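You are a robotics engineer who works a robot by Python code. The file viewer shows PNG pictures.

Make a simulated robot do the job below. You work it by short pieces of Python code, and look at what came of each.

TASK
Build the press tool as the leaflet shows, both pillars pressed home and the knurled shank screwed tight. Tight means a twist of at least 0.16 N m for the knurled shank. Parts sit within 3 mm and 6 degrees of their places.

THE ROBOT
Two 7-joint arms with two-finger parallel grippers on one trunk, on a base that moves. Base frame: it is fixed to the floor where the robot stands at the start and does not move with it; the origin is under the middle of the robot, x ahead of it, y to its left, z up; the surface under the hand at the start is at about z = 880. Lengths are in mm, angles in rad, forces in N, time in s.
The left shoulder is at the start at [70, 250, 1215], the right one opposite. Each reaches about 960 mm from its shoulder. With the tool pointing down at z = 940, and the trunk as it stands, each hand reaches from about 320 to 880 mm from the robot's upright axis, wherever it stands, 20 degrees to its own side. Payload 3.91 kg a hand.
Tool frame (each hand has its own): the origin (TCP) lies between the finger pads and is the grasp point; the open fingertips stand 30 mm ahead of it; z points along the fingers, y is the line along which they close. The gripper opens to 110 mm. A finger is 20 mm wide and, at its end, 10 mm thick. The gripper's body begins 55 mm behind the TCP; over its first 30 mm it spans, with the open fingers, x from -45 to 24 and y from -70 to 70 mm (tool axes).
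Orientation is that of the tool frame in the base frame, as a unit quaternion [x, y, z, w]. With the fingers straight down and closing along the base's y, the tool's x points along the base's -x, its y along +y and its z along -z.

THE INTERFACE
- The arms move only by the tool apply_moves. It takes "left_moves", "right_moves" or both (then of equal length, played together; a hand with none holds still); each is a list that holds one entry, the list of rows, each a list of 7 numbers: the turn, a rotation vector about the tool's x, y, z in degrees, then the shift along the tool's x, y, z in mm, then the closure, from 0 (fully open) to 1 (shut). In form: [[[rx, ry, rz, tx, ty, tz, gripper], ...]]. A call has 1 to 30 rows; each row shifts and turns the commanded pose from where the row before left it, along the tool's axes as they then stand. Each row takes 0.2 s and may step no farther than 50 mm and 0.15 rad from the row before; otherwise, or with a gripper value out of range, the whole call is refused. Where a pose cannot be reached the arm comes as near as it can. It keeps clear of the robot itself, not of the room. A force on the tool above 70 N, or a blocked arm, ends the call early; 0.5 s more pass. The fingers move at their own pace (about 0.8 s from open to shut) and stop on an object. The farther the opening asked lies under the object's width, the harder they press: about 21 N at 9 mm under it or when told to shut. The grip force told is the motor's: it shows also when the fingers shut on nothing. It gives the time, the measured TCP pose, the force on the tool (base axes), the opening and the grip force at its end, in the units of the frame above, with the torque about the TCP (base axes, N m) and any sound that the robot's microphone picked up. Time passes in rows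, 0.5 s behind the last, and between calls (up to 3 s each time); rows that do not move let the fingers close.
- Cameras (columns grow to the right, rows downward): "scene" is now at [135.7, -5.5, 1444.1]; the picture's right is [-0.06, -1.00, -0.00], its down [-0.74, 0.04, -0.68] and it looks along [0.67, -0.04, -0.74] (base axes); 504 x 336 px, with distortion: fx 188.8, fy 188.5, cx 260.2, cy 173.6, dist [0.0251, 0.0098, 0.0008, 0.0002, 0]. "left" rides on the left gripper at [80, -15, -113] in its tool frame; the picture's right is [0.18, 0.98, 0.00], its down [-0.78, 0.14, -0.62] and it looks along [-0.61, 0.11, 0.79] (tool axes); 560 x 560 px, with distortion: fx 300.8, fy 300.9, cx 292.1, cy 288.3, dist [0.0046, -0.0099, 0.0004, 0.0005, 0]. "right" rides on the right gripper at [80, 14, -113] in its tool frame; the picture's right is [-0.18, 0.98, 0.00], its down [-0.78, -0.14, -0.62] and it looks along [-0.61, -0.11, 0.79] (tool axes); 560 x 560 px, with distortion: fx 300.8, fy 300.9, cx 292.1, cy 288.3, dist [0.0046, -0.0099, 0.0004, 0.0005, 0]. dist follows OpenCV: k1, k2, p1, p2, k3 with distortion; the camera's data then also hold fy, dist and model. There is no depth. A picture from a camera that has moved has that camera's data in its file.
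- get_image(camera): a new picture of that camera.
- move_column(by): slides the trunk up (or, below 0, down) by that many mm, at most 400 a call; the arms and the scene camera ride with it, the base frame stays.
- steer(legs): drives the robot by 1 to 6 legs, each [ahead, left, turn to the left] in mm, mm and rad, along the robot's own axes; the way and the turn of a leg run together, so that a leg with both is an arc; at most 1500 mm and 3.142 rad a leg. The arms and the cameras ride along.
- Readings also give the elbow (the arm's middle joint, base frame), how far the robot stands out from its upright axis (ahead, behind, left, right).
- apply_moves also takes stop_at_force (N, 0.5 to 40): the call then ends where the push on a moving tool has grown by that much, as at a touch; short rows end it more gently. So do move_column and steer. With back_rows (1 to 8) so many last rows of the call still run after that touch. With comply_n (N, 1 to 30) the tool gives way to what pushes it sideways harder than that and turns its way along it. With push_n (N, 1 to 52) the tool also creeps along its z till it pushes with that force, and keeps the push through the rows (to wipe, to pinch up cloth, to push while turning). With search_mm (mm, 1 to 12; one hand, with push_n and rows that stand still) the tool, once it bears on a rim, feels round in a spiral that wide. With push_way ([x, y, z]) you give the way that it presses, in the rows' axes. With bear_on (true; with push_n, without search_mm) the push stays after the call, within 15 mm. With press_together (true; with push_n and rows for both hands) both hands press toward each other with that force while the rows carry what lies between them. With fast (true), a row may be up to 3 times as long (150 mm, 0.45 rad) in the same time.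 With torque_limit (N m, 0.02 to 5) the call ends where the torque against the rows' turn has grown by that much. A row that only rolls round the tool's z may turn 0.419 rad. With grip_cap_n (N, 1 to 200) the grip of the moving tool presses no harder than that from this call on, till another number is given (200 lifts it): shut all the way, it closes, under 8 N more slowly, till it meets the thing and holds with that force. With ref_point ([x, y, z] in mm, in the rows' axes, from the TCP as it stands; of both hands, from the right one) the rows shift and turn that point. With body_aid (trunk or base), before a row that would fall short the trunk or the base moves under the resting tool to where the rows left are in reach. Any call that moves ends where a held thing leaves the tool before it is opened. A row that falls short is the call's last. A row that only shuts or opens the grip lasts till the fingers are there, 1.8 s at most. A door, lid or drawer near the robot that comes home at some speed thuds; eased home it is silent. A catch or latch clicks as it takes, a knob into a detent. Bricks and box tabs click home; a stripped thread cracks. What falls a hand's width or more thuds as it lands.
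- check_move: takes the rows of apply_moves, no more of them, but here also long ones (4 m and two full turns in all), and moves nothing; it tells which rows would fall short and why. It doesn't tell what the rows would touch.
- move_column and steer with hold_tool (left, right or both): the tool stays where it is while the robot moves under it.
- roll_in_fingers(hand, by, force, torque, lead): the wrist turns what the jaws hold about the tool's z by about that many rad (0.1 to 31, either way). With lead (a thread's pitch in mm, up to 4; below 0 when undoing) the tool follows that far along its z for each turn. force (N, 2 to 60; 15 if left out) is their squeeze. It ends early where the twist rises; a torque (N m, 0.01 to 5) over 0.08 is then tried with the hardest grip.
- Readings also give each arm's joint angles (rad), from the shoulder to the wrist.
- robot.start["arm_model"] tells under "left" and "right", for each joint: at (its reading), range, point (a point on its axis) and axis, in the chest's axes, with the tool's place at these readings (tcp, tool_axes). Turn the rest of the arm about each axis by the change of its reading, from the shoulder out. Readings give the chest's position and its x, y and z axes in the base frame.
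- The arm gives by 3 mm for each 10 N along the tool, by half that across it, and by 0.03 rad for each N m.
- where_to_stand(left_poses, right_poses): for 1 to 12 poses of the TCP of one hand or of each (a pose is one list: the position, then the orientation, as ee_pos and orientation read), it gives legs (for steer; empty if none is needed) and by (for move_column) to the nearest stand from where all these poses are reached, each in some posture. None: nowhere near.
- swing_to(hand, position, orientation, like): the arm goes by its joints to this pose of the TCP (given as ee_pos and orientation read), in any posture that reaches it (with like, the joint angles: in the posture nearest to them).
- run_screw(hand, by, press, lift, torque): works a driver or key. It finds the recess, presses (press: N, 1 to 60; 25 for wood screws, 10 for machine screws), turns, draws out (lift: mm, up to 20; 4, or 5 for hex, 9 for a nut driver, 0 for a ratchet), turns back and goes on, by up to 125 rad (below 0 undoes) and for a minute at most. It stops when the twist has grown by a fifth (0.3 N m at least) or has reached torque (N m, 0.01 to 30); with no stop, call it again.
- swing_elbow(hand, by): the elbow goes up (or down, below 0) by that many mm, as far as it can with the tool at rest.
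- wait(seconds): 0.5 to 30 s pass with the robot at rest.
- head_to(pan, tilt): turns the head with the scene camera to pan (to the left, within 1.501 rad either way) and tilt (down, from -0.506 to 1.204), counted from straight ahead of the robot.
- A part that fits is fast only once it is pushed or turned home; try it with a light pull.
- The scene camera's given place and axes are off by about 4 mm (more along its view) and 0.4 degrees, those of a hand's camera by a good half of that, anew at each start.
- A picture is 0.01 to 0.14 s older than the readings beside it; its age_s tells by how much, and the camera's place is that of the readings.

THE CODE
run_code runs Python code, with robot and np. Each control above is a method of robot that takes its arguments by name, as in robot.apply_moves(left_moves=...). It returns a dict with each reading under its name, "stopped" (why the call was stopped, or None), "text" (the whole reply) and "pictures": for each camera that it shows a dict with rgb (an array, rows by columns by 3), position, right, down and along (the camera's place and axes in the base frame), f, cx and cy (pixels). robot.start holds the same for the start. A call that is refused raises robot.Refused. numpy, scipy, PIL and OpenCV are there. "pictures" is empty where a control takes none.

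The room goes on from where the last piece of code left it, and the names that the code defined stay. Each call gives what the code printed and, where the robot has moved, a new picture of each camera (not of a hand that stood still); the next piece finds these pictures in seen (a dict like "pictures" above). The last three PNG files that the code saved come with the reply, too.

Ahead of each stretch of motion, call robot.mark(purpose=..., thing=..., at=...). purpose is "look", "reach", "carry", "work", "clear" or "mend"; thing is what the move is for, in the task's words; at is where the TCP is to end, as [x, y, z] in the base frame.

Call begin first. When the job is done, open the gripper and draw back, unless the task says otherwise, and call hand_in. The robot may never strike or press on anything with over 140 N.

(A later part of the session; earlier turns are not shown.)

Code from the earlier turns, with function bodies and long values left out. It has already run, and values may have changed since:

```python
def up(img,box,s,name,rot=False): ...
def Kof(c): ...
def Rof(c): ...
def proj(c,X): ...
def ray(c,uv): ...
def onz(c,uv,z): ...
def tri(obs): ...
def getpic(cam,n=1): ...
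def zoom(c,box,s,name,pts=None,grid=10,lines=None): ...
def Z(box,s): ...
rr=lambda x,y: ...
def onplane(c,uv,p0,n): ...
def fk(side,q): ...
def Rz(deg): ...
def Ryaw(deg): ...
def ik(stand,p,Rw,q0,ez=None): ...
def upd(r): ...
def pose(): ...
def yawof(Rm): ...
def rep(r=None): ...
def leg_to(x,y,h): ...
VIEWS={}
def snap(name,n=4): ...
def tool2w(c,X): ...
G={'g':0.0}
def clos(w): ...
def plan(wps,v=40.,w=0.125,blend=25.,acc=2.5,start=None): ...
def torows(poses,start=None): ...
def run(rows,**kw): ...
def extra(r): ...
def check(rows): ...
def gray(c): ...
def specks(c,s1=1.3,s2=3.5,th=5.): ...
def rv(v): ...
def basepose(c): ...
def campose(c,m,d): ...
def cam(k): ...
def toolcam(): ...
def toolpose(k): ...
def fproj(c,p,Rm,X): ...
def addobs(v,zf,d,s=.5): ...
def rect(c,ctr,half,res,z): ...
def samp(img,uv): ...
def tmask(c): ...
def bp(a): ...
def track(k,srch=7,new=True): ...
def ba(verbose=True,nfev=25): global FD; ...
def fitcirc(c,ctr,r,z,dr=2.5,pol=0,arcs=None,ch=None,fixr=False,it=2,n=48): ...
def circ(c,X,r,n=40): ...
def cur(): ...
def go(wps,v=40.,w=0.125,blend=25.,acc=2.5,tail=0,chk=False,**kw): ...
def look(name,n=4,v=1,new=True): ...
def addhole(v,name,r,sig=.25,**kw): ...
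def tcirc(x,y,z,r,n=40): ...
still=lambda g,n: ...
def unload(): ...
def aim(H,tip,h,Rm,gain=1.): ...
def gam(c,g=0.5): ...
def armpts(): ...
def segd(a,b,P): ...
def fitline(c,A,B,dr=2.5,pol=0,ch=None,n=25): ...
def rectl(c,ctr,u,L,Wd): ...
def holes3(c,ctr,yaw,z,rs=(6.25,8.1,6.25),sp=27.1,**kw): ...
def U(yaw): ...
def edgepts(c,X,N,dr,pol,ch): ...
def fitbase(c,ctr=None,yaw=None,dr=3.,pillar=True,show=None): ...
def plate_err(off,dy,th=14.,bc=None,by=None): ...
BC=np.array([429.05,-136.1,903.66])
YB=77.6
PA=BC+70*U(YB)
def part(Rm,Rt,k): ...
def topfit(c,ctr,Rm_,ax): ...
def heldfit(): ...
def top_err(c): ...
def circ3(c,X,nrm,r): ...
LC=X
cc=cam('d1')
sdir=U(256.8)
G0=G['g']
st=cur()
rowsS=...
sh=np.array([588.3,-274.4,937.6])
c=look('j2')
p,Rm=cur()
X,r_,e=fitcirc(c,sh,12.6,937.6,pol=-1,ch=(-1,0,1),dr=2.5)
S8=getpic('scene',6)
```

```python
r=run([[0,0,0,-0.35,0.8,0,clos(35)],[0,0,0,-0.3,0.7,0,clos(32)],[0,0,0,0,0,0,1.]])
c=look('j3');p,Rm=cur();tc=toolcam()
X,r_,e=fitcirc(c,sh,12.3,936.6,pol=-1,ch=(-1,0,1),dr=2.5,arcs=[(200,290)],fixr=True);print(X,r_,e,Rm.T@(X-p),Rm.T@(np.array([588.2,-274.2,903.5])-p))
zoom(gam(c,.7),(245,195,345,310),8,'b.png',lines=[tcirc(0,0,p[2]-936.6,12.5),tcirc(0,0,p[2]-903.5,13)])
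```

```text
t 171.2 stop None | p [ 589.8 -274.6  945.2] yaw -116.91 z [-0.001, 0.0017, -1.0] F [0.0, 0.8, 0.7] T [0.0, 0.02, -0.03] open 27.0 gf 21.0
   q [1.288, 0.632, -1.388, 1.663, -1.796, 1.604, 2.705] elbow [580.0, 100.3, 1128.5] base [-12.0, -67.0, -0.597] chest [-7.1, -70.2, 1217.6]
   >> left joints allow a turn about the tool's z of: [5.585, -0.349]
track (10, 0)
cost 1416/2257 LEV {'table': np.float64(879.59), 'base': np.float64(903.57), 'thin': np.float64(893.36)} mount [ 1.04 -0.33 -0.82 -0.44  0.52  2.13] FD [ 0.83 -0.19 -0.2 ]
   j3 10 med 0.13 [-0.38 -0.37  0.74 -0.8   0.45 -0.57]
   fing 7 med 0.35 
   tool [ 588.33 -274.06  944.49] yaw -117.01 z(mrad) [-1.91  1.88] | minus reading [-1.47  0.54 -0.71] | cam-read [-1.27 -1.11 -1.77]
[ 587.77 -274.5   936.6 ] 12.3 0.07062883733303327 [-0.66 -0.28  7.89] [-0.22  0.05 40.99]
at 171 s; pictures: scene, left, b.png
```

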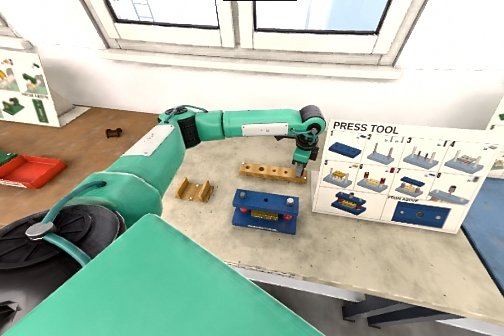

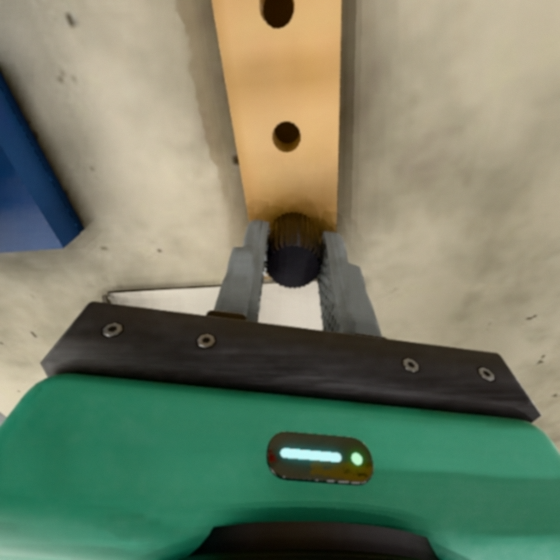

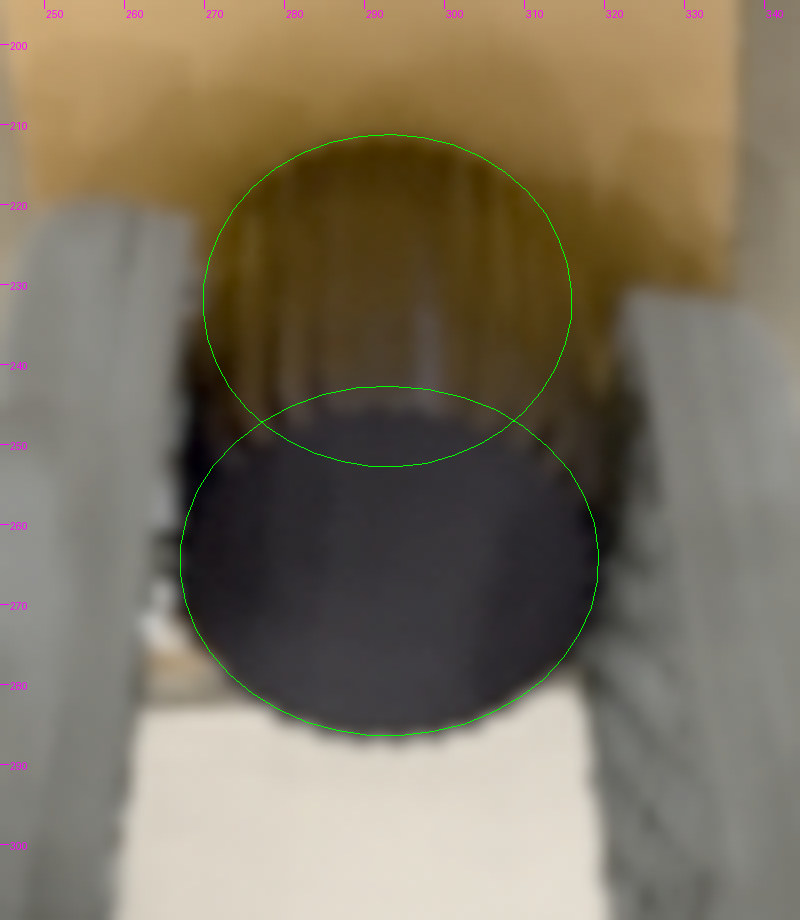

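```python
c7=cam('i7');HT,r_,e=fitcirc(c7,(429.2,-135.8),6.15,974.4,pol=1);print('hole',HT,2*r_,e)
for z in(973,974,975,976):
    a=fitcirc(c7,(429.2,-135.8),6.15,z,pol=1)[0];print(z,a,(a-BC)@U(YB),(a-BC)@U(YB+90))
p,Rm=cur();offK=np.array([-.5,0,0]);RG=Ryaw(215);q=BC-RG@offK;q[2]=1042
robot.mark(purpose='carry',thing='knurled shank',at=[float(q[0]),float(q[1]),1028])
r=go([((p[0],p[1],974),Rm,1.),((p[0]+4,p[1]+45,1005),240,1.),((q[0]+75,q[1]-17,1058),222,1.),((q[0],q[1],1056),RG,1.),(q,RG,1.)],v=22,blend=6,acc=2.5,tail=1,chk=True)
c=look('j4');p,Rm=cur();tc=toolcam()
zoom(gam(c,.6),(255,180,335,270),11,'b.png',lines=[circ(c,HT,6.15),tcirc(-.5,0,41,13.5)])
S8=getpic('scene',6);zoom(S8,(225,150,305,235),11,'a.png')
```

```text
hole [ 429.18 -135.61  974.4 ] 12.33660049677226 0.08423926222358524
973 [ 429.21 -134.64  973.  ] 1.4587578861831274 0.1544570983114673
974 [ 429.18 -135.33  974.  ] 0.7770848951175957 0.03677284184793403
975 [ 429.16 -136.02  975.  ] 0.09695214602766355 -0.08747670374486989
976 [ 429.12 -136.72  976.  ] -0.5918426929994072 -0.19743880480788373
t 174.9 stop None | p [ 431.4 -134.4 1038.6] yaw -145.20 z [0.0063, -0.0001, -1.0] F [-0.8, -0.7, -2.2] T [0.01, 0.01, 0.02] open 27.0 gf 20.6
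   q [1.37, 0.902, -1.295, 2.358, -1.583, 1.742, 2.644] elbow [573.7, 200.9, 1167.9] base [-12.0, -67.0, -0.597] chest [-4.9, -69.8, 1215.3]
   >> left joints allow a turn about the tool's z of: [5.585, -0.349]
track (13, 0)
cost 1452/2289 LEV {'table': np.float64(879.52), 'base': np.float64(903.5), 'thin': np.float64(893.3)} mount [ 1.11 -0.27 -0.85 -0.43  0.5   2.22] FD [ 0.8  -0.2  -0.21]
   j4 13 med 0.30 [ 1.23 -1.45 -0.93 -0.13 -0.48  1.04]
   fing 7 med 0.36 
   tool [ 430.43 -135.67 1039.59] yaw -145.12 z(mrad) [ 4.29 -2.1 ] | minus reading [-0.97 -1.27  0.99] | cam-read [-0.98 -0.93 -0.13]
at 175 s; pictures: scene, left, b.png, a.png
```

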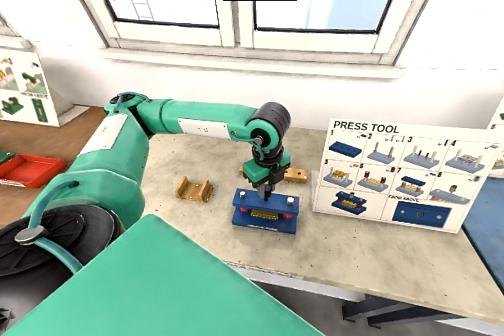

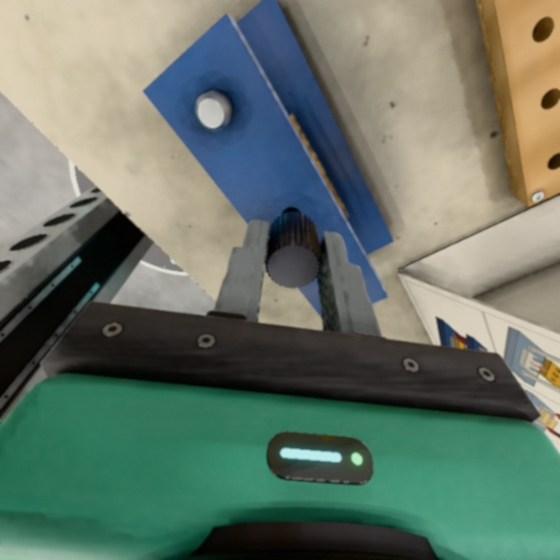

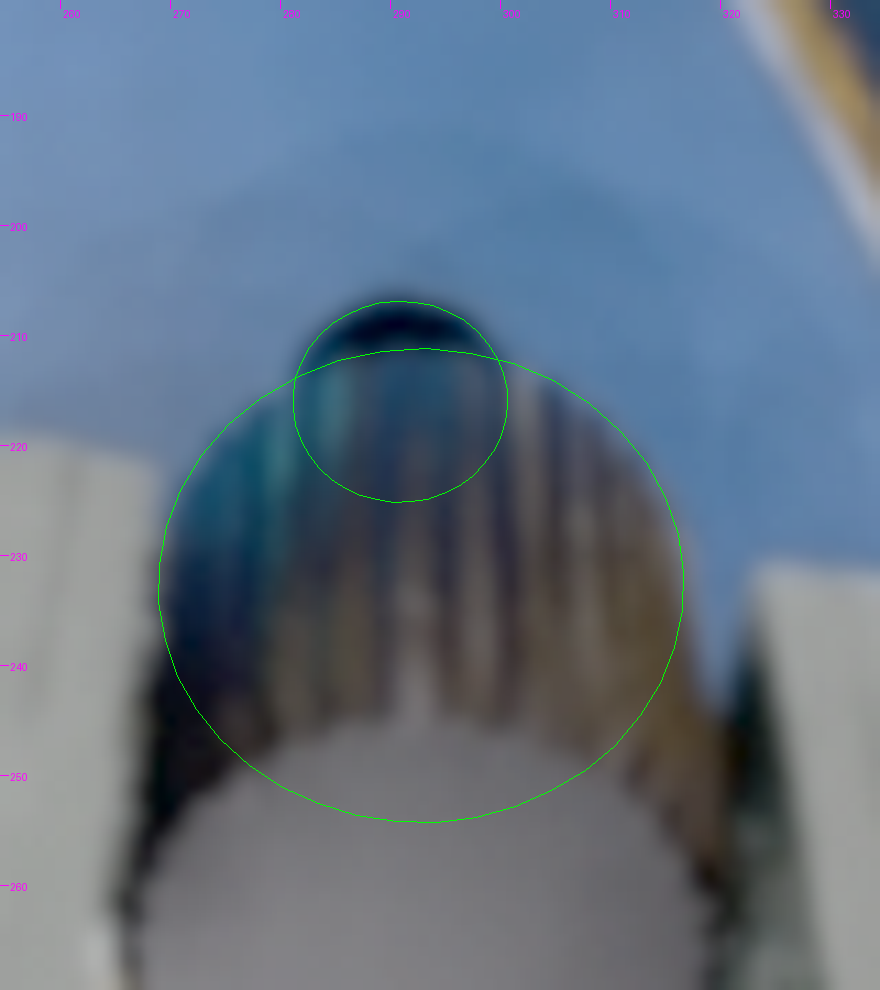

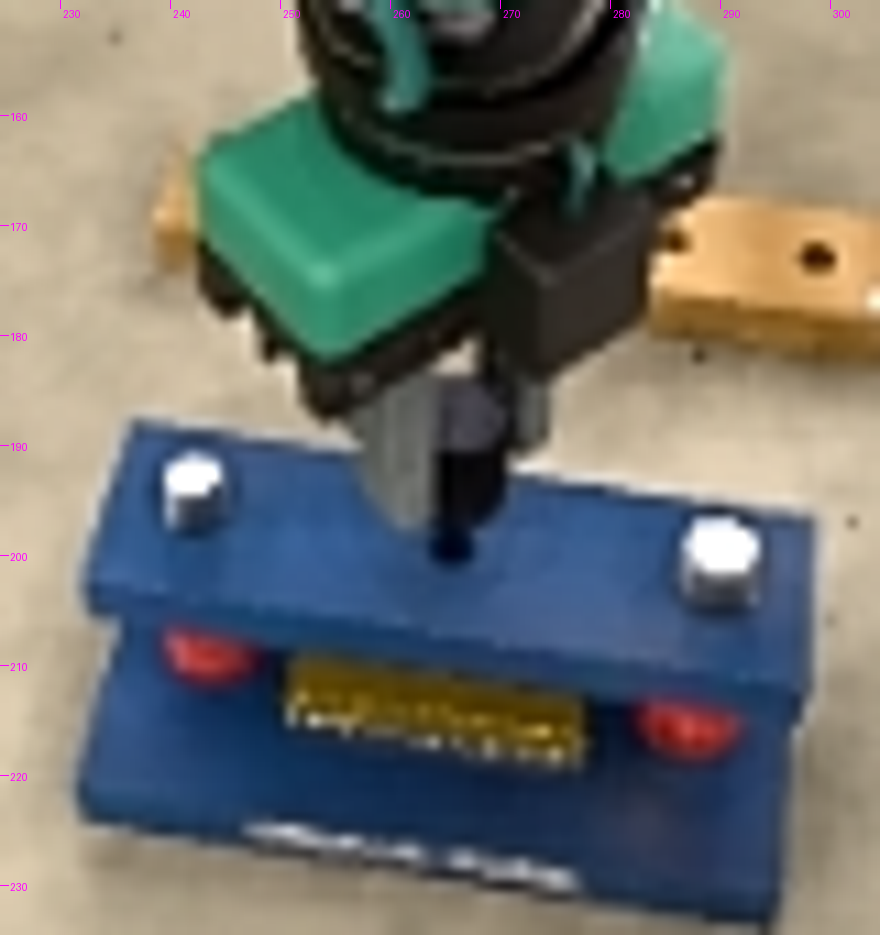

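```python
Xh,r_,e=fitcirc(c,(429.1,-136.0),6.15,975,pol=1,arcs=[(-15,85)],fixr=True,dr=1.5);print(Xh,e)
Xa=fitcirc(c,PA,6,991,pol=-1,dr=1.5);print(Xa,PA)
HT=np.array([429.1,-136.0,975.]);tipK=np.array([-.5,0,55.]);p,Rm=cur();Rh=part(Rm,Ryaw(215),.6);q=HT-Rh@tipK;q[:2]=p[:2]+.85*(q[:2]-p[:2]);print(q-p)
r=go([((q[0],q[1],1036),Rh,1.),((q[0],q[1],1014),Rh,1.)],v=2.5,acc=1,blend=.5,stop_at_force=5)
c=look('j5',new=False);p,Rm=cur();print('tip err',HT-(p+Rm@np.array([-.5,0,p[2]-975])),'head above plate',p[2]-41-975)
```

```text
[ 429.46 -135.42  975.  ] 0.03855952484738712
(array([444.27, -67.54, 991.  ]), np.float64(6.094019622550457), np.float64(0.010807471057599383)) [444.08 -67.73 903.66]
[-0.86  0.   -9.59]
t 177.5 stop stopped in row 10 (left hand): the force on the tool changed by as much as was asked; the commanded pose now lies on the row's line, as far along as the tool got | p [ 429.5 -135.  1023.4] yaw -145.20 z [0.0063, -0.0001, -1.0] F [0.7, -1.6, -1.4] T [0.0, 0.03, 0.03] open 27.0 gf 20.9
   q [1.337, 0.904, -1.314, 2.363, -1.63, 1.723, 2.644] elbow [572.0, 204.4, 1158.6] base [-12.0, -67.0, -0.597] chest [-4.9, -69.9, 1215.3]
   >> left joints allow a turn about the tool's z of: [5.585, -0.349]
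   >> stopped in row 10 (left hand): the force on the tool changed by as much as was asked; the commanded pose now lies on the row's line, as far along as the tool got
track (11, 0)
cost 1481/2317 LEV {'table': np.float64(879.51), 'base': np.float64(903.49), 'thin': np.float64(893.28)} mount [ 1.13 -0.34 -0.87 -0.46  0.5   2.24] FD [ 0.8  -0.2  -0.21]
   j5 11 med 0.23 [-0.44 -0.61 -1.25 -0.44  0.04 -0.67]
   fing 7 med 0.36 
   tool [ 429.06 -135.61 1022.79] yaw -145.09 z(mrad) [ 5.25 -0.55] | minus reading [-0.44 -0.61 -0.61] | cam-read [-2.02 -0.4  -2.11]
tip err [ 0.2  -0.08  0.  ] head above plate 6.785280722972061
at 178 s; pictures: scene, left
```

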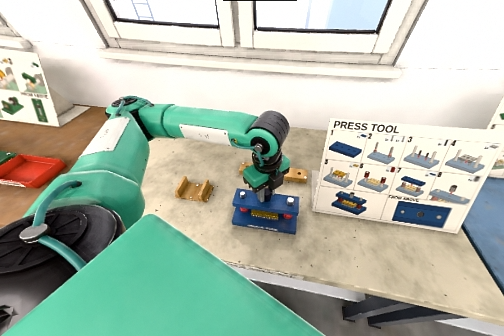

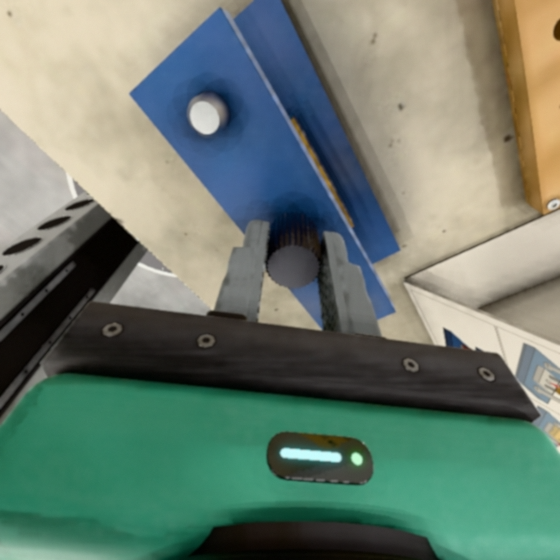

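```python
robot.mark(purpose='work',thing='knurled shank, screwed in',at=[429.1,-136.0,1016])
r=run([[0,0,10,0,0,0,1.]]+[[0,0,20,0,0,0,1.]]*14+[[0,0,10,0,0,0,1.]],push_n=4,torque_limit=0.15)
c=look('j6',new=False);p,Rm=cur();print('tip err',HT-(p+Rm@np.array([-.5,0,p[2]-975])),'head above plate',p[2]-41-975)
```

```text
t 181.2 stop None | p [ 428.8 -135.4 1022. ] yaw -85.22 z [0.0029, -0.0027, -1.0] F [3.1, 1.8, 2.8] T [-0.03, -0.06, 0.06] open 27.0 gf 20.9
   q [1.328, 0.902, -1.309, 2.361, -1.634, 1.724, -2.595] elbow [568.8, 203.0, 1156.9] base [-12.0, -67.0, -0.597] chest [-4.7, -69.3, 1215.4]
   >> left joints allow a turn about the tool's z of: [0.349, -5.585]
track (22, 0)
cost 1548/2369 LEV {'table': np.float64(879.52), 'base': np.float64(903.5), 'thin': np.float64(893.29)} mount [ 0.96 -0.33 -0.79 -0.44  0.53  2.22] FD [ 0.8  -0.2  -0.21]
   j6 22 med 0.14 [-0.81 -0.81 -2.9   0.18  0.22 -0.25]
   fing 7 med 0.36 
   tool [ 428.82 -135.17 1021.13] yaw -85.08 z(mrad) [ 1.56 -0.42] | minus reading [ 0.02  0.23 -0.87] | cam-read [ 0.42 -1.32 -1.26]
tip err [ 0.17 -0.32 -0.  ] head above plate 5.128934195289048
at 181 s; pictures: scene, left
```

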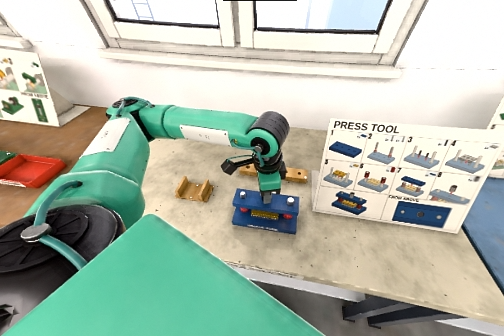

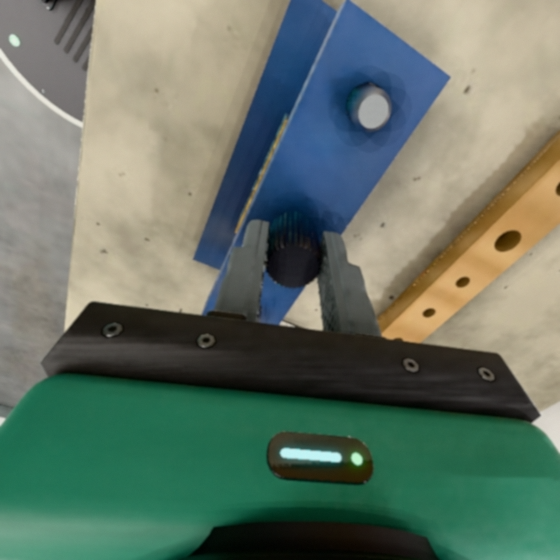

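```python
r=upd(robot.roll_in_fingers(hand='left',by=21,force=20,torque=0.24,lead=2.0));rep();extra(r)
print({k:v for k,v in r.items() if not k.startswith(('left_','right_','chest','text','pictures'))})
c=look('j7',new=False)
S8=getpic('scene',6);zoom(S8,(225,150,305,235),11,'a.png')
```

```text
t 242.8 stop None | p [ 429.3 -137.8 1017.7] yaw -85.95 z [0.0067, 0.0101, -0.9999] F [0.0, -0.7, -0.5] T [-0.01, -0.02, 0.02] open 41.8 gf 0.1
   q [1.143, 0.85, -1.114, 2.356, -1.688, 1.866, -2.618] elbow [560.3, 194.5, 1108.2] base [-12.0, -67.0, -0.597] chest [-5.2, -69.8, 1215.3]
   >> fingers rolled: 18.85
   >> strokes: 7
{'stopped': None, 't': 242.8, 'trunk travel left (down, up)': [-651.0, 289.0], 'robot x, y, heading': [-12.0, -67.0, -0.597], 'stands out': [516.0, 290.0, 618.0, 681.0], 'head pan, tilt': [0.55, 0.848], 'fingers rolled': 18.85, 'strokes': 7}
track (20, 0)
cost 1619/2417 LEV {'table': np.float64(879.53), 'base': np.float64(903.51), 'thin': np.float64(893.31)} mount [ 0.9  -0.31 -0.74 -0.43  0.54  2.2 ] FD [ 0.81 -0.2  -0.21]
   j7 21 med 0.17 [-0.51 -0.23 -0.3  -0.01  0.24  0.1 ]
   fing 7 med 0.35 
   tool [ 429.15 -136.85 1017.92] yaw -85.96 z(mrad) [ 6.05 11.19] | minus reading [-0.15  0.95  0.22] | cam-read [ 0.05 -2.17 -1.54]
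at 243 s; pictures: scene, left, a.png
```

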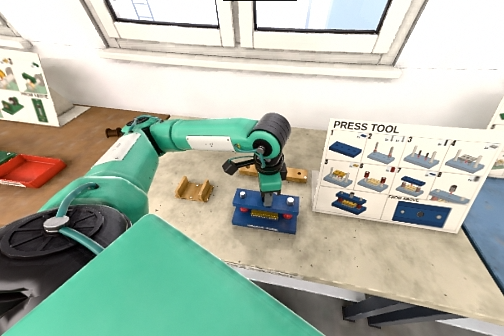

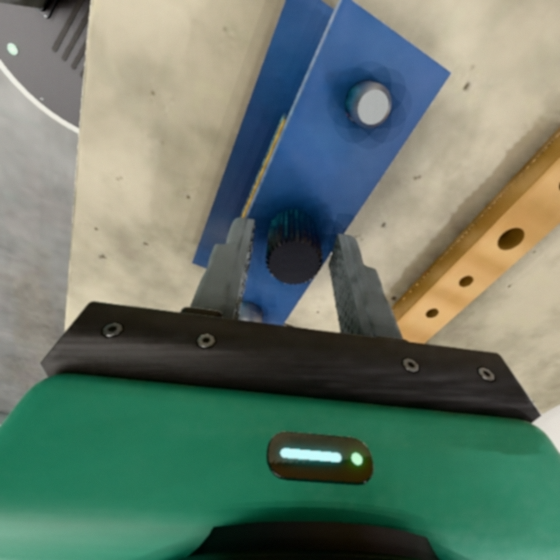

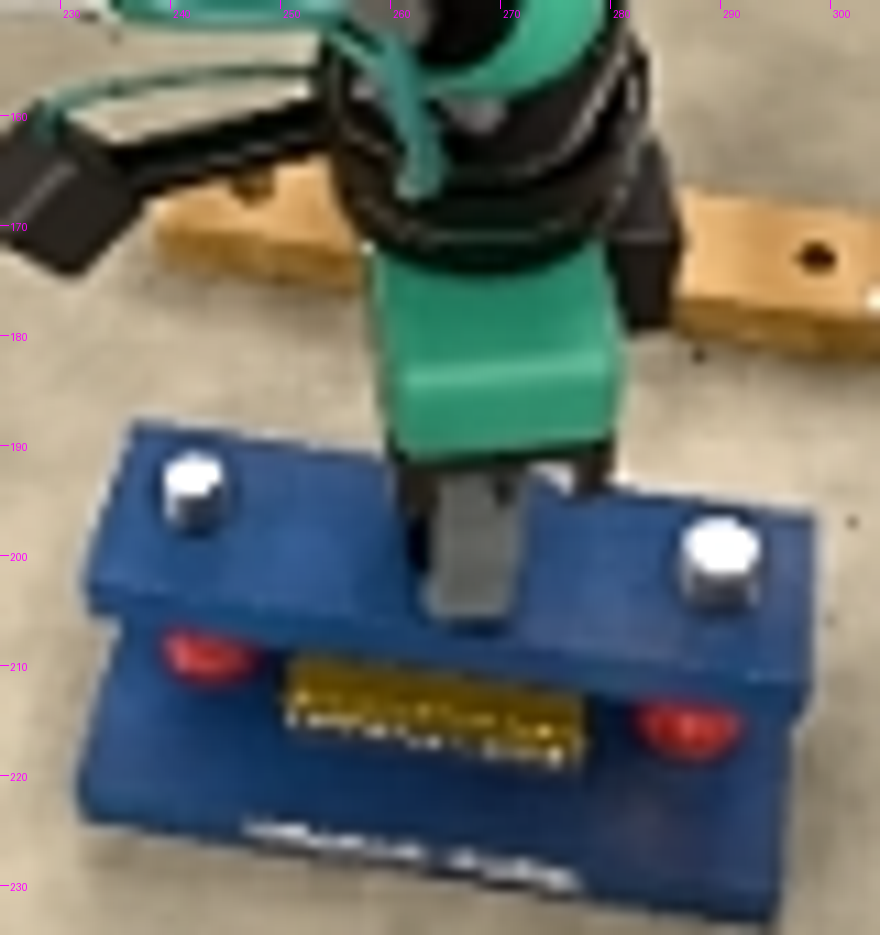

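```python
print(r['text'])
def shank_top(k):
    c=cam(k);out=[]
    az=np.degrees(np.arctan2(*(HT-c['position'])[1::-1]))
    for z in(1006,1008,1010,1012,1014,1016):
        X,r_,e=fitcirc(c,HT,12.4,z,pol=1,ch=(0,0,1),arcs=[(az-50,az+50)],fixr=True,dr=2.5);out.append((z,round(float((X-HT)@U(az)),2),round(e,2)))
    print(k,out)
for k in('j5','j6','j7'): shank_top(k)
for k in('j6','j7'):
    c=cam(k);zoom(gam(c,.6),(255,195,335,300),9,k+'.png',lines=[circ(c,HT,13.5),circ(c,HT+[0,0,33.1],12.4)])
```

```text
t: 242.8
left_ee_pos: [429.3, -137.8, 1017.7]
left_orientation: [0.682, 0.732, 0.006, -0.001]
left_ft_force: [0.0, -0.7, -0.5]
left_mean force: [-0.29, -0.12, -0.3]
left_torque: [-0.01, -0.02, 0.02]
left_opening: 41.8
left_finger_force: 0.1
left_joint angles: [1.143, 0.85, -1.114, 2.356, -1.688, 1.866, -2.618]
left_elbow: [560.3, 194.5, 1108.2]
right_ee_pos: [184.9, -600.2, 1220.6]
right_orientation: [0.294, 0.956, 0.0, -0.001]
right_ft_force: [-0.6, 0.0, -0.9]
right_mean force: [0.04, -0.25, 0.13]
right_torque: [0.04, 0.03, 0.01]
right_opening: 109.8
right_finger_force: 0.0
right_joint angles: [1.737, 1.114, -1.199, 2.03, -1.253, 1.995, -2.142]
right_elbow: [-133.3, -709.5, 1254.1]
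trunk travel left (down, up): [-651.0, 289.0]
robot x, y, heading: [-12.0, -67.0, -0.597]
stands out: [516.0, 290.0, 618.0, 681.0]
chest position: [-5.2, -69.8, 1215.3]
chest axes: [[0.8257, -0.5641, -0.0032], [0.5641, 0.8257, 0.0004], [0.0024, -0.0021, 1.0]]
head pan, tilt: [0.55, 0.848]
fingers rolled: 18.85
strokes: 7
j5 [(1006, -0.14, np.float64(0.32)), (1008, -1.57, np.float64(0.22)), (1010, 1.94, np.float64(0.28)), (1012, 3.12, np.float64(0.07)), (1014, 1.48, np.float64(0.09)), (1016, -0.12, np.float64(0.08))]
j6 [(1006, -1.36, np.float64(0.25)), (1008, 3.61, np.float64(0.08)), (1010, 2.42, np.float64(0.08)), (1012, 0.86, np.float64(0.1)), (1014, -0.74, np.float64(0.1)), (1016, -2.34, np.float64(0.09))]
j7 [(1006, 2.09, np.float64(0.09)), (1008, 0.6, np.float64(0.09)), (1010, -0.92, np.float64(0.12)), (1012, -2.39, np.float64(0.12)), (1014, 1.63, np.float64(0.95)), (1016, -0.45, np.float64(0.57))]
at 243 s; pictures: j6.png, j7.png
```

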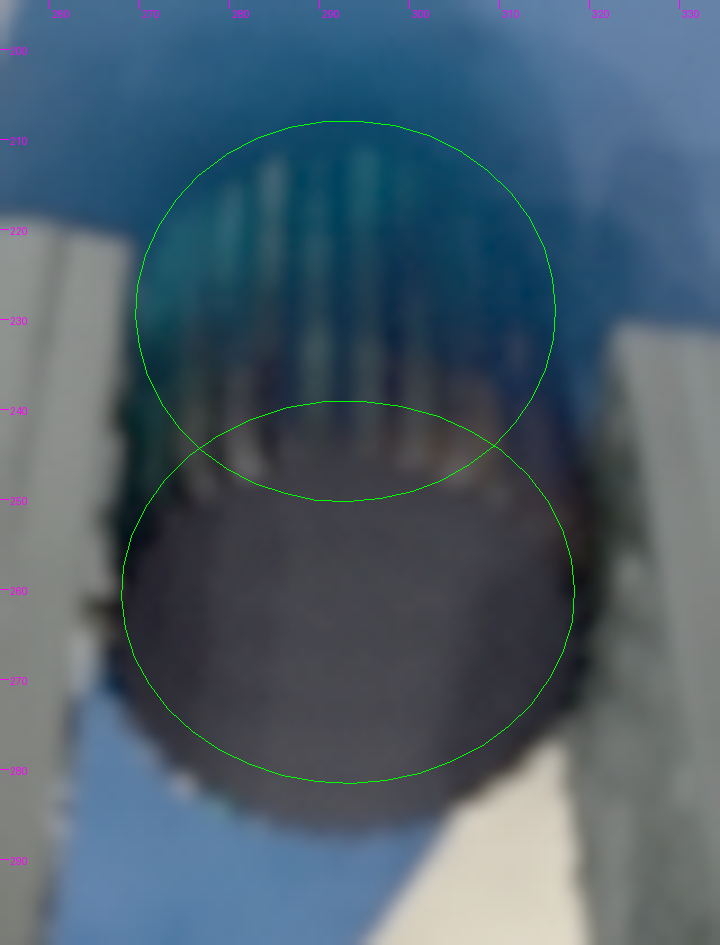

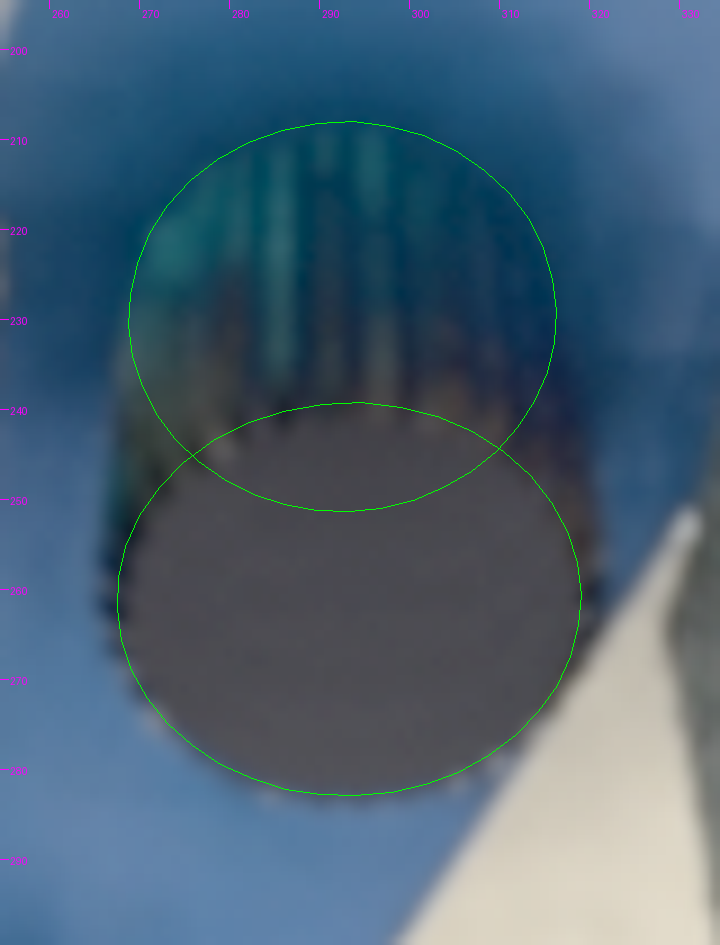

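```python
r=upd(robot.roll_in_fingers(hand='left',by=10,force=20,torque=0.24,lead=1.5));rep();extra(r)
print({k:v for k,v in r.items() if not k.startswith(('left_','right_','chest','text','pictures'))})
c=look('j8',new=False);shank_top('j8')
```

```text
t 260.9 stop the twist at the wrist rose to the torque asked for | p [ 429.  -137.6 1017.7] yaw 101.86 z [0.0022, 0.0059, -1.0] F [0.7, 0.4, 0.2] T [-0.02, -0.01, -0.01] open 42.5 gf 0.0
   q [1.021, 0.805, -0.976, 2.358, -1.724, 1.96, 0.644] elbow [552.8, 185.4, 1073.1] base [-12.0, -67.0, -0.597] chest [-5.3, -69.8, 1215.3]
   >> fingers rolled: 0.716
   >> strokes: 2
   >> stopped: the twist at the wrist rose to the torque asked for
{'stopped': 'the twist at the wrist rose to the torque asked for', 't': 260.9, 'trunk travel left (down, up)': [-651.0, 289.0], 'robot x, y, heading': [-12.0, -67.0, -0.597], 'stands out': [516.0, 290.0, 609.0, 681.0], 'head pan, tilt': [0.55, 0.848], 'fingers rolled': 0.716, 'strokes': 2}
track (19, 0)
cost 1661/2461 LEV {'table': np.float64(879.52), 'base': np.float64(903.5), 'thin': np.float64(893.3)} mount [ 0.92 -0.33 -0.73 -0.44  0.54  2.21] FD [ 0.81 -0.2  -0.21]
   j8 19 med 0.13 [-0.63 -0.2   0.19 -0.06  0.55  0.31]
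   fing 7 med 0.35 
   tool [ 428.69 -136.44 1017.93] yaw 101.83 z(mrad) [3.65 6.2 ] | minus reading [-0.31  1.16  0.23] | cam-read [ 0.13  1.81 -1.04]
j8 [(1006, 1.49, np.float64(0.17)), (1008, -0.04, np.float64(0.1)), (1010, -1.6, np.float64(0.06)), (1012, -3.11, np.float64(0.06)), (1014, -3.15, np.float64(0.07)), (1016, 1.06, np.float64(0.32))]
at 261 s; pictures: scene, left
```

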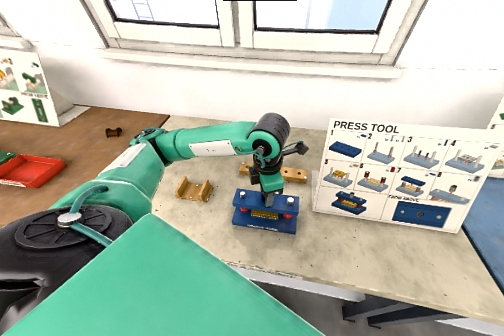

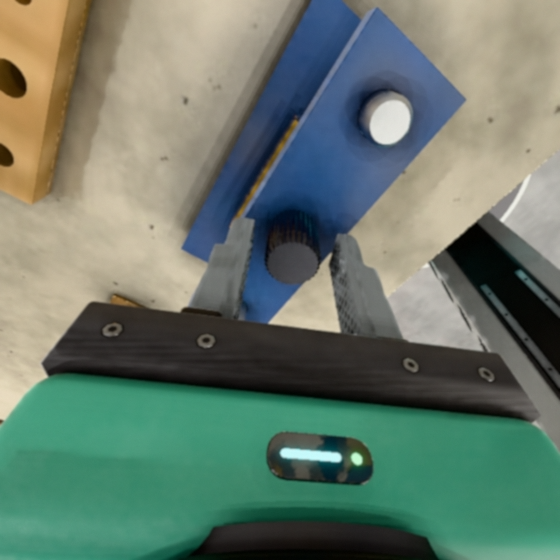

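```python
G['g']=clos(43);p,Rm=cur()
robot.mark(purpose='clear',thing='knurled shank',at=[545,-60,1160])
r=go([((p[0],p[1],1085),Rm,clos(60)),((545,-60,1160),102,0.)],v=36,blend=20,tail=2,chk=True)
c=look('k1',new=False)
S9=getpic('scene',10);S9['kind']='scene';S9['d']=np.zeros(6);VIEWS['S9']=S9
zoom(S9,(222,175,312,245),13,'a.png')
zoom(c,(300,0,560,260),4.5,'b.png')
zoom(S9,(130,100,470,250),3.6,'c.png',grid=50)
```

```text
t 263.3 stop None | p [ 546.1  -58.1 1160.1] yaw 102.09 z [0.0047, -0.0038, -1.0] F [0.5, 0.1, 1.0] T [0.01, 0.02, 0.01] open 108.3 gf 0.2
   q [1.602, 1.154, -1.201, 2.131, -1.346, 1.895, 0.257] elbow [540.2, 294.3, 1228.4] base [-12.0, -67.0, -0.597] chest [-6.2, -69.4, 1215.1]
   >> left joints allow a turn about the tool's z of: [3.142, -2.793]
track (44, 0)
cost 1709/2557 LEV {'table': np.float64(879.52), 'base': np.float64(903.48), 'thin': np.float64(893.29)} mount [ 0.95 -0.35 -0.72 -0.43  0.53  2.21] FD [ 0.81 -0.2  -0.21]
   k1 45 med 0.09 [ 0.76 -1.18 -0.23 -0.47 -0.46 -0.4 ]
   fing 7 med 0.35 
   tool [ 545.19  -58.37 1159.72] yaw 102.09 z(mrad) [ 3.51 -3.01] | minus reading [-0.91 -0.27 -0.38] | cam-read [-0.43  1.25 -1.76]
at 263 s; pictures: scene, left, a.png, b.png, c.png
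```

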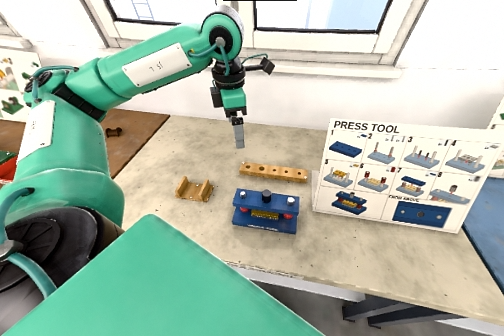

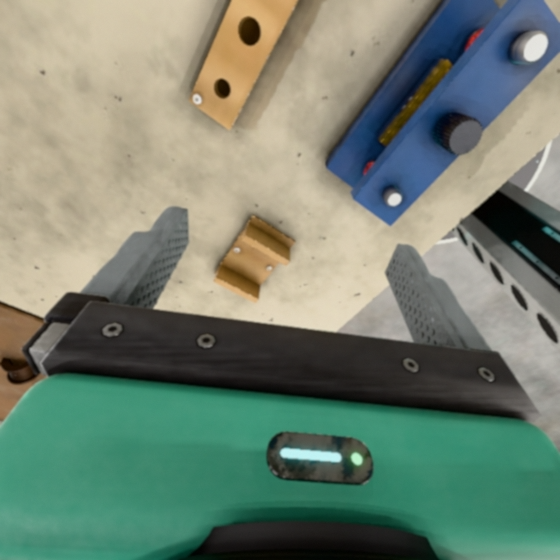

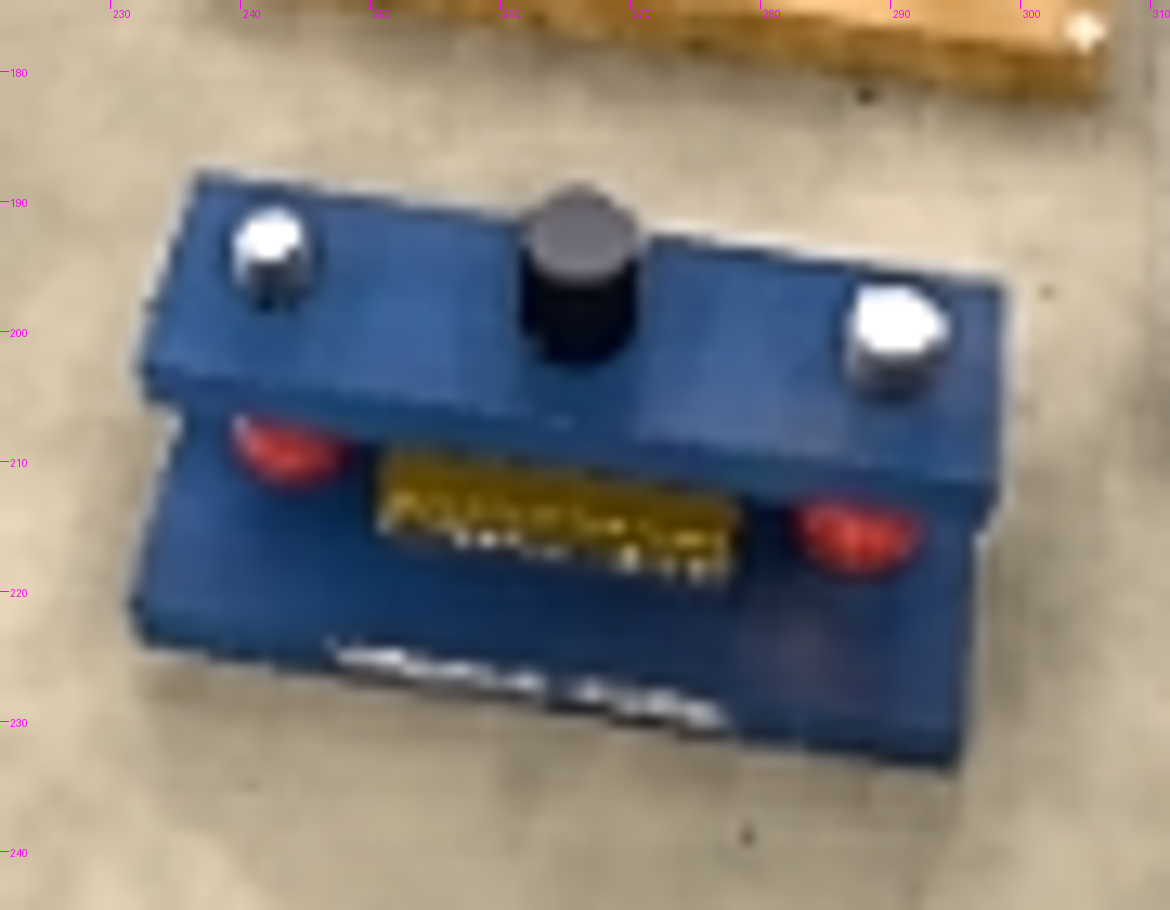

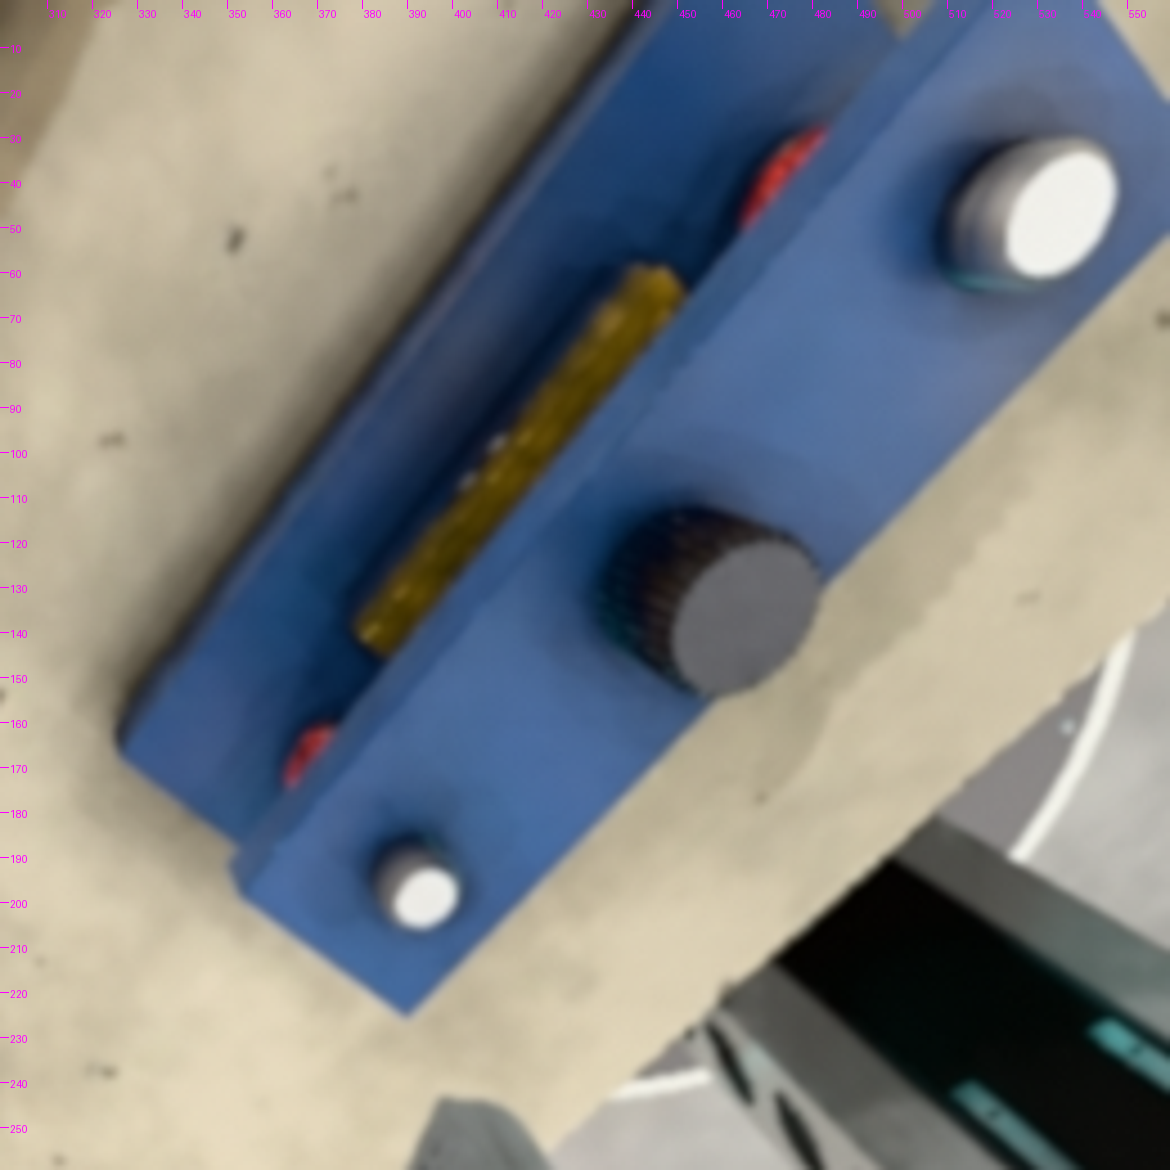

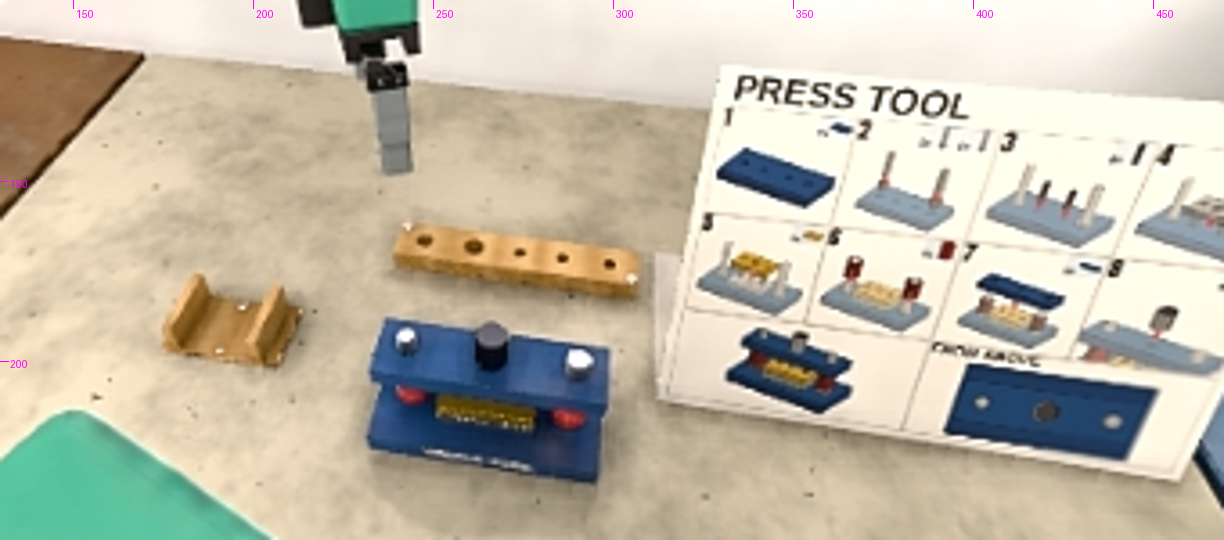

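```python
u=U(YB);c=cam('k1');B0=BC*[1,1,0]
L=[rectl(c,B0+[0,0,975],u,192,54),rectl(c,B0+[0,0,903.5],u,200,100),circ(c,B0+70*u+[0,0,991],6.1),circ(c,B0-70*u+[0,0,991],8.05),circ(c,B0+[0,0,1008],12.4)]
zoom(c,(300,0,560,260),4.5,'b.png',lines=L)
c=cam('j1');zoom(gam(c,.7),(0,150,110,340),6,'a.png',lines=[circ(c,B0-70*u+[0,0,z],15.7) for z in(910.5,953)]+[rectl(c,B0+[0,0,z],u,192,54) for z in(955,975)])
```

```text
at 263 s; pictures: b.png, a.png
```

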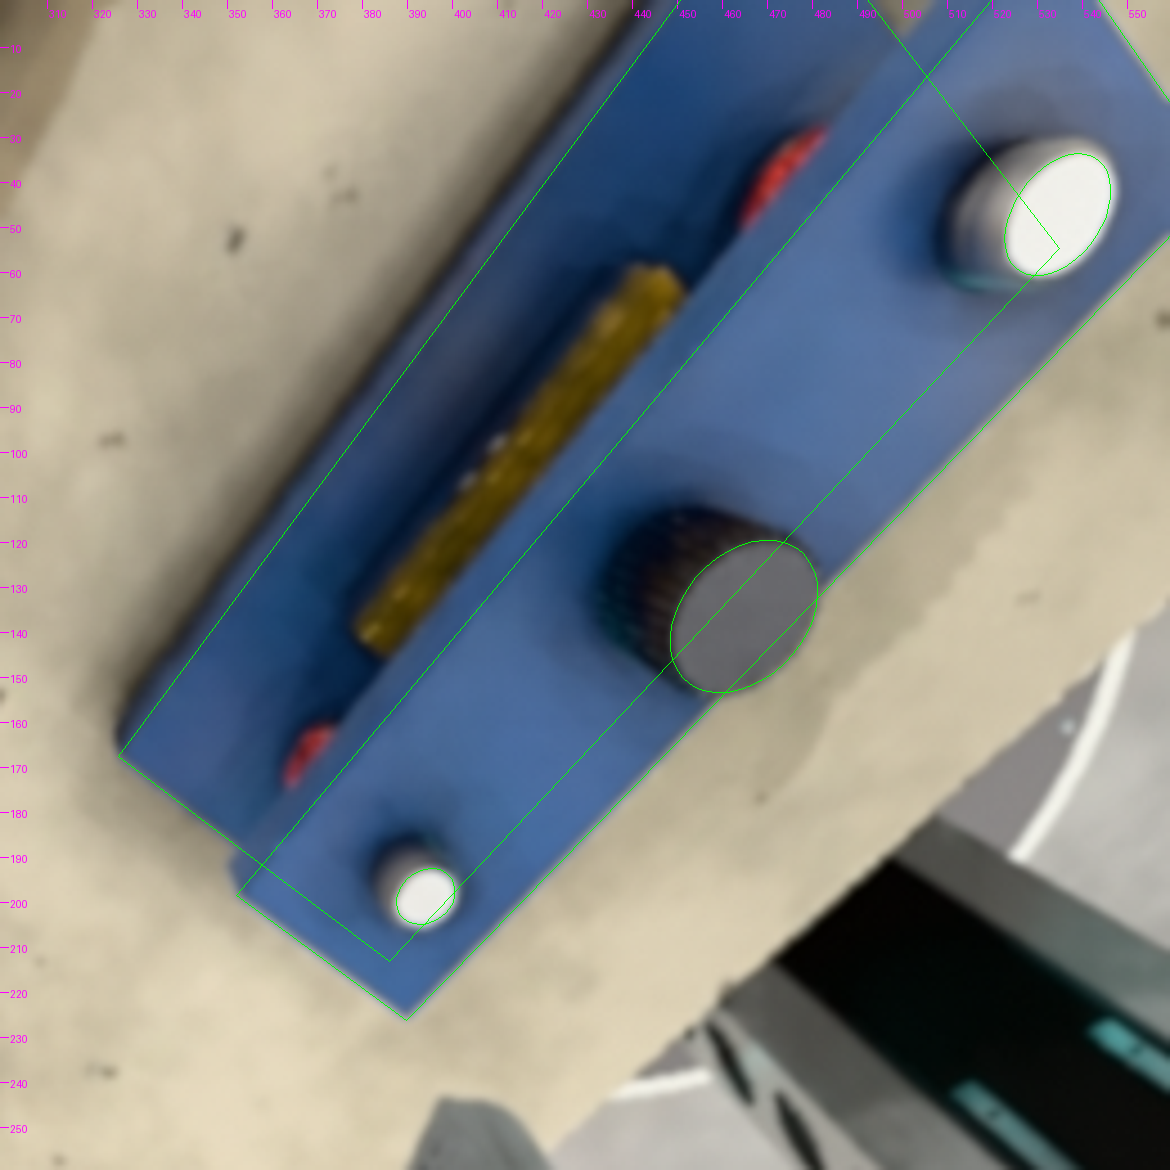

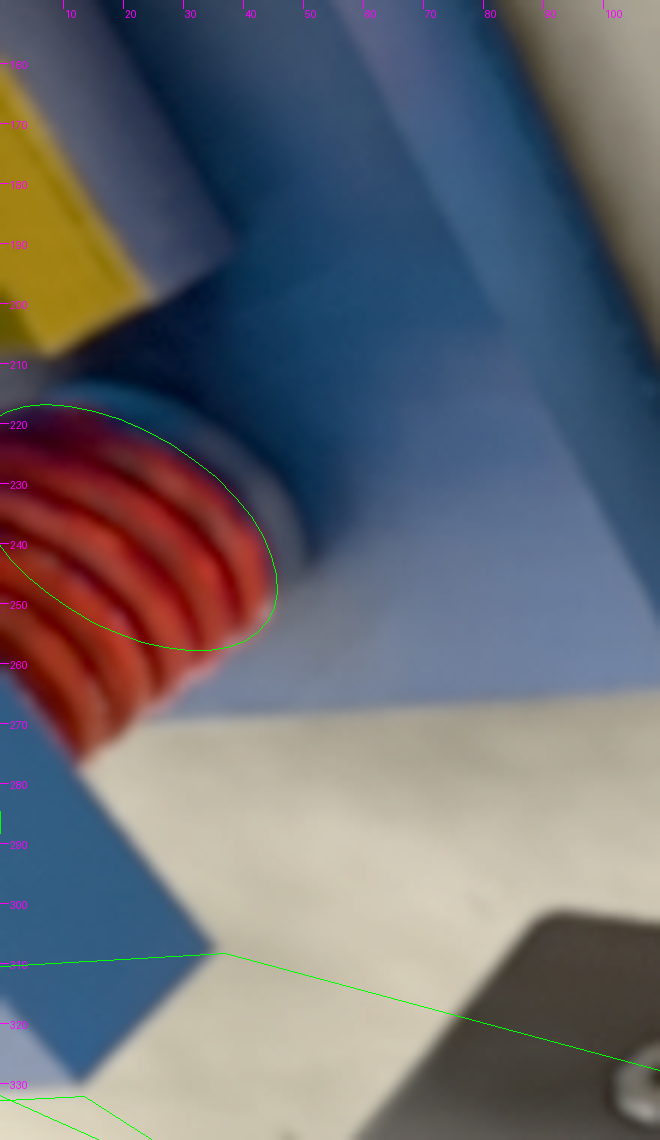

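Request:
hand_in()

```text
Handed in.
```

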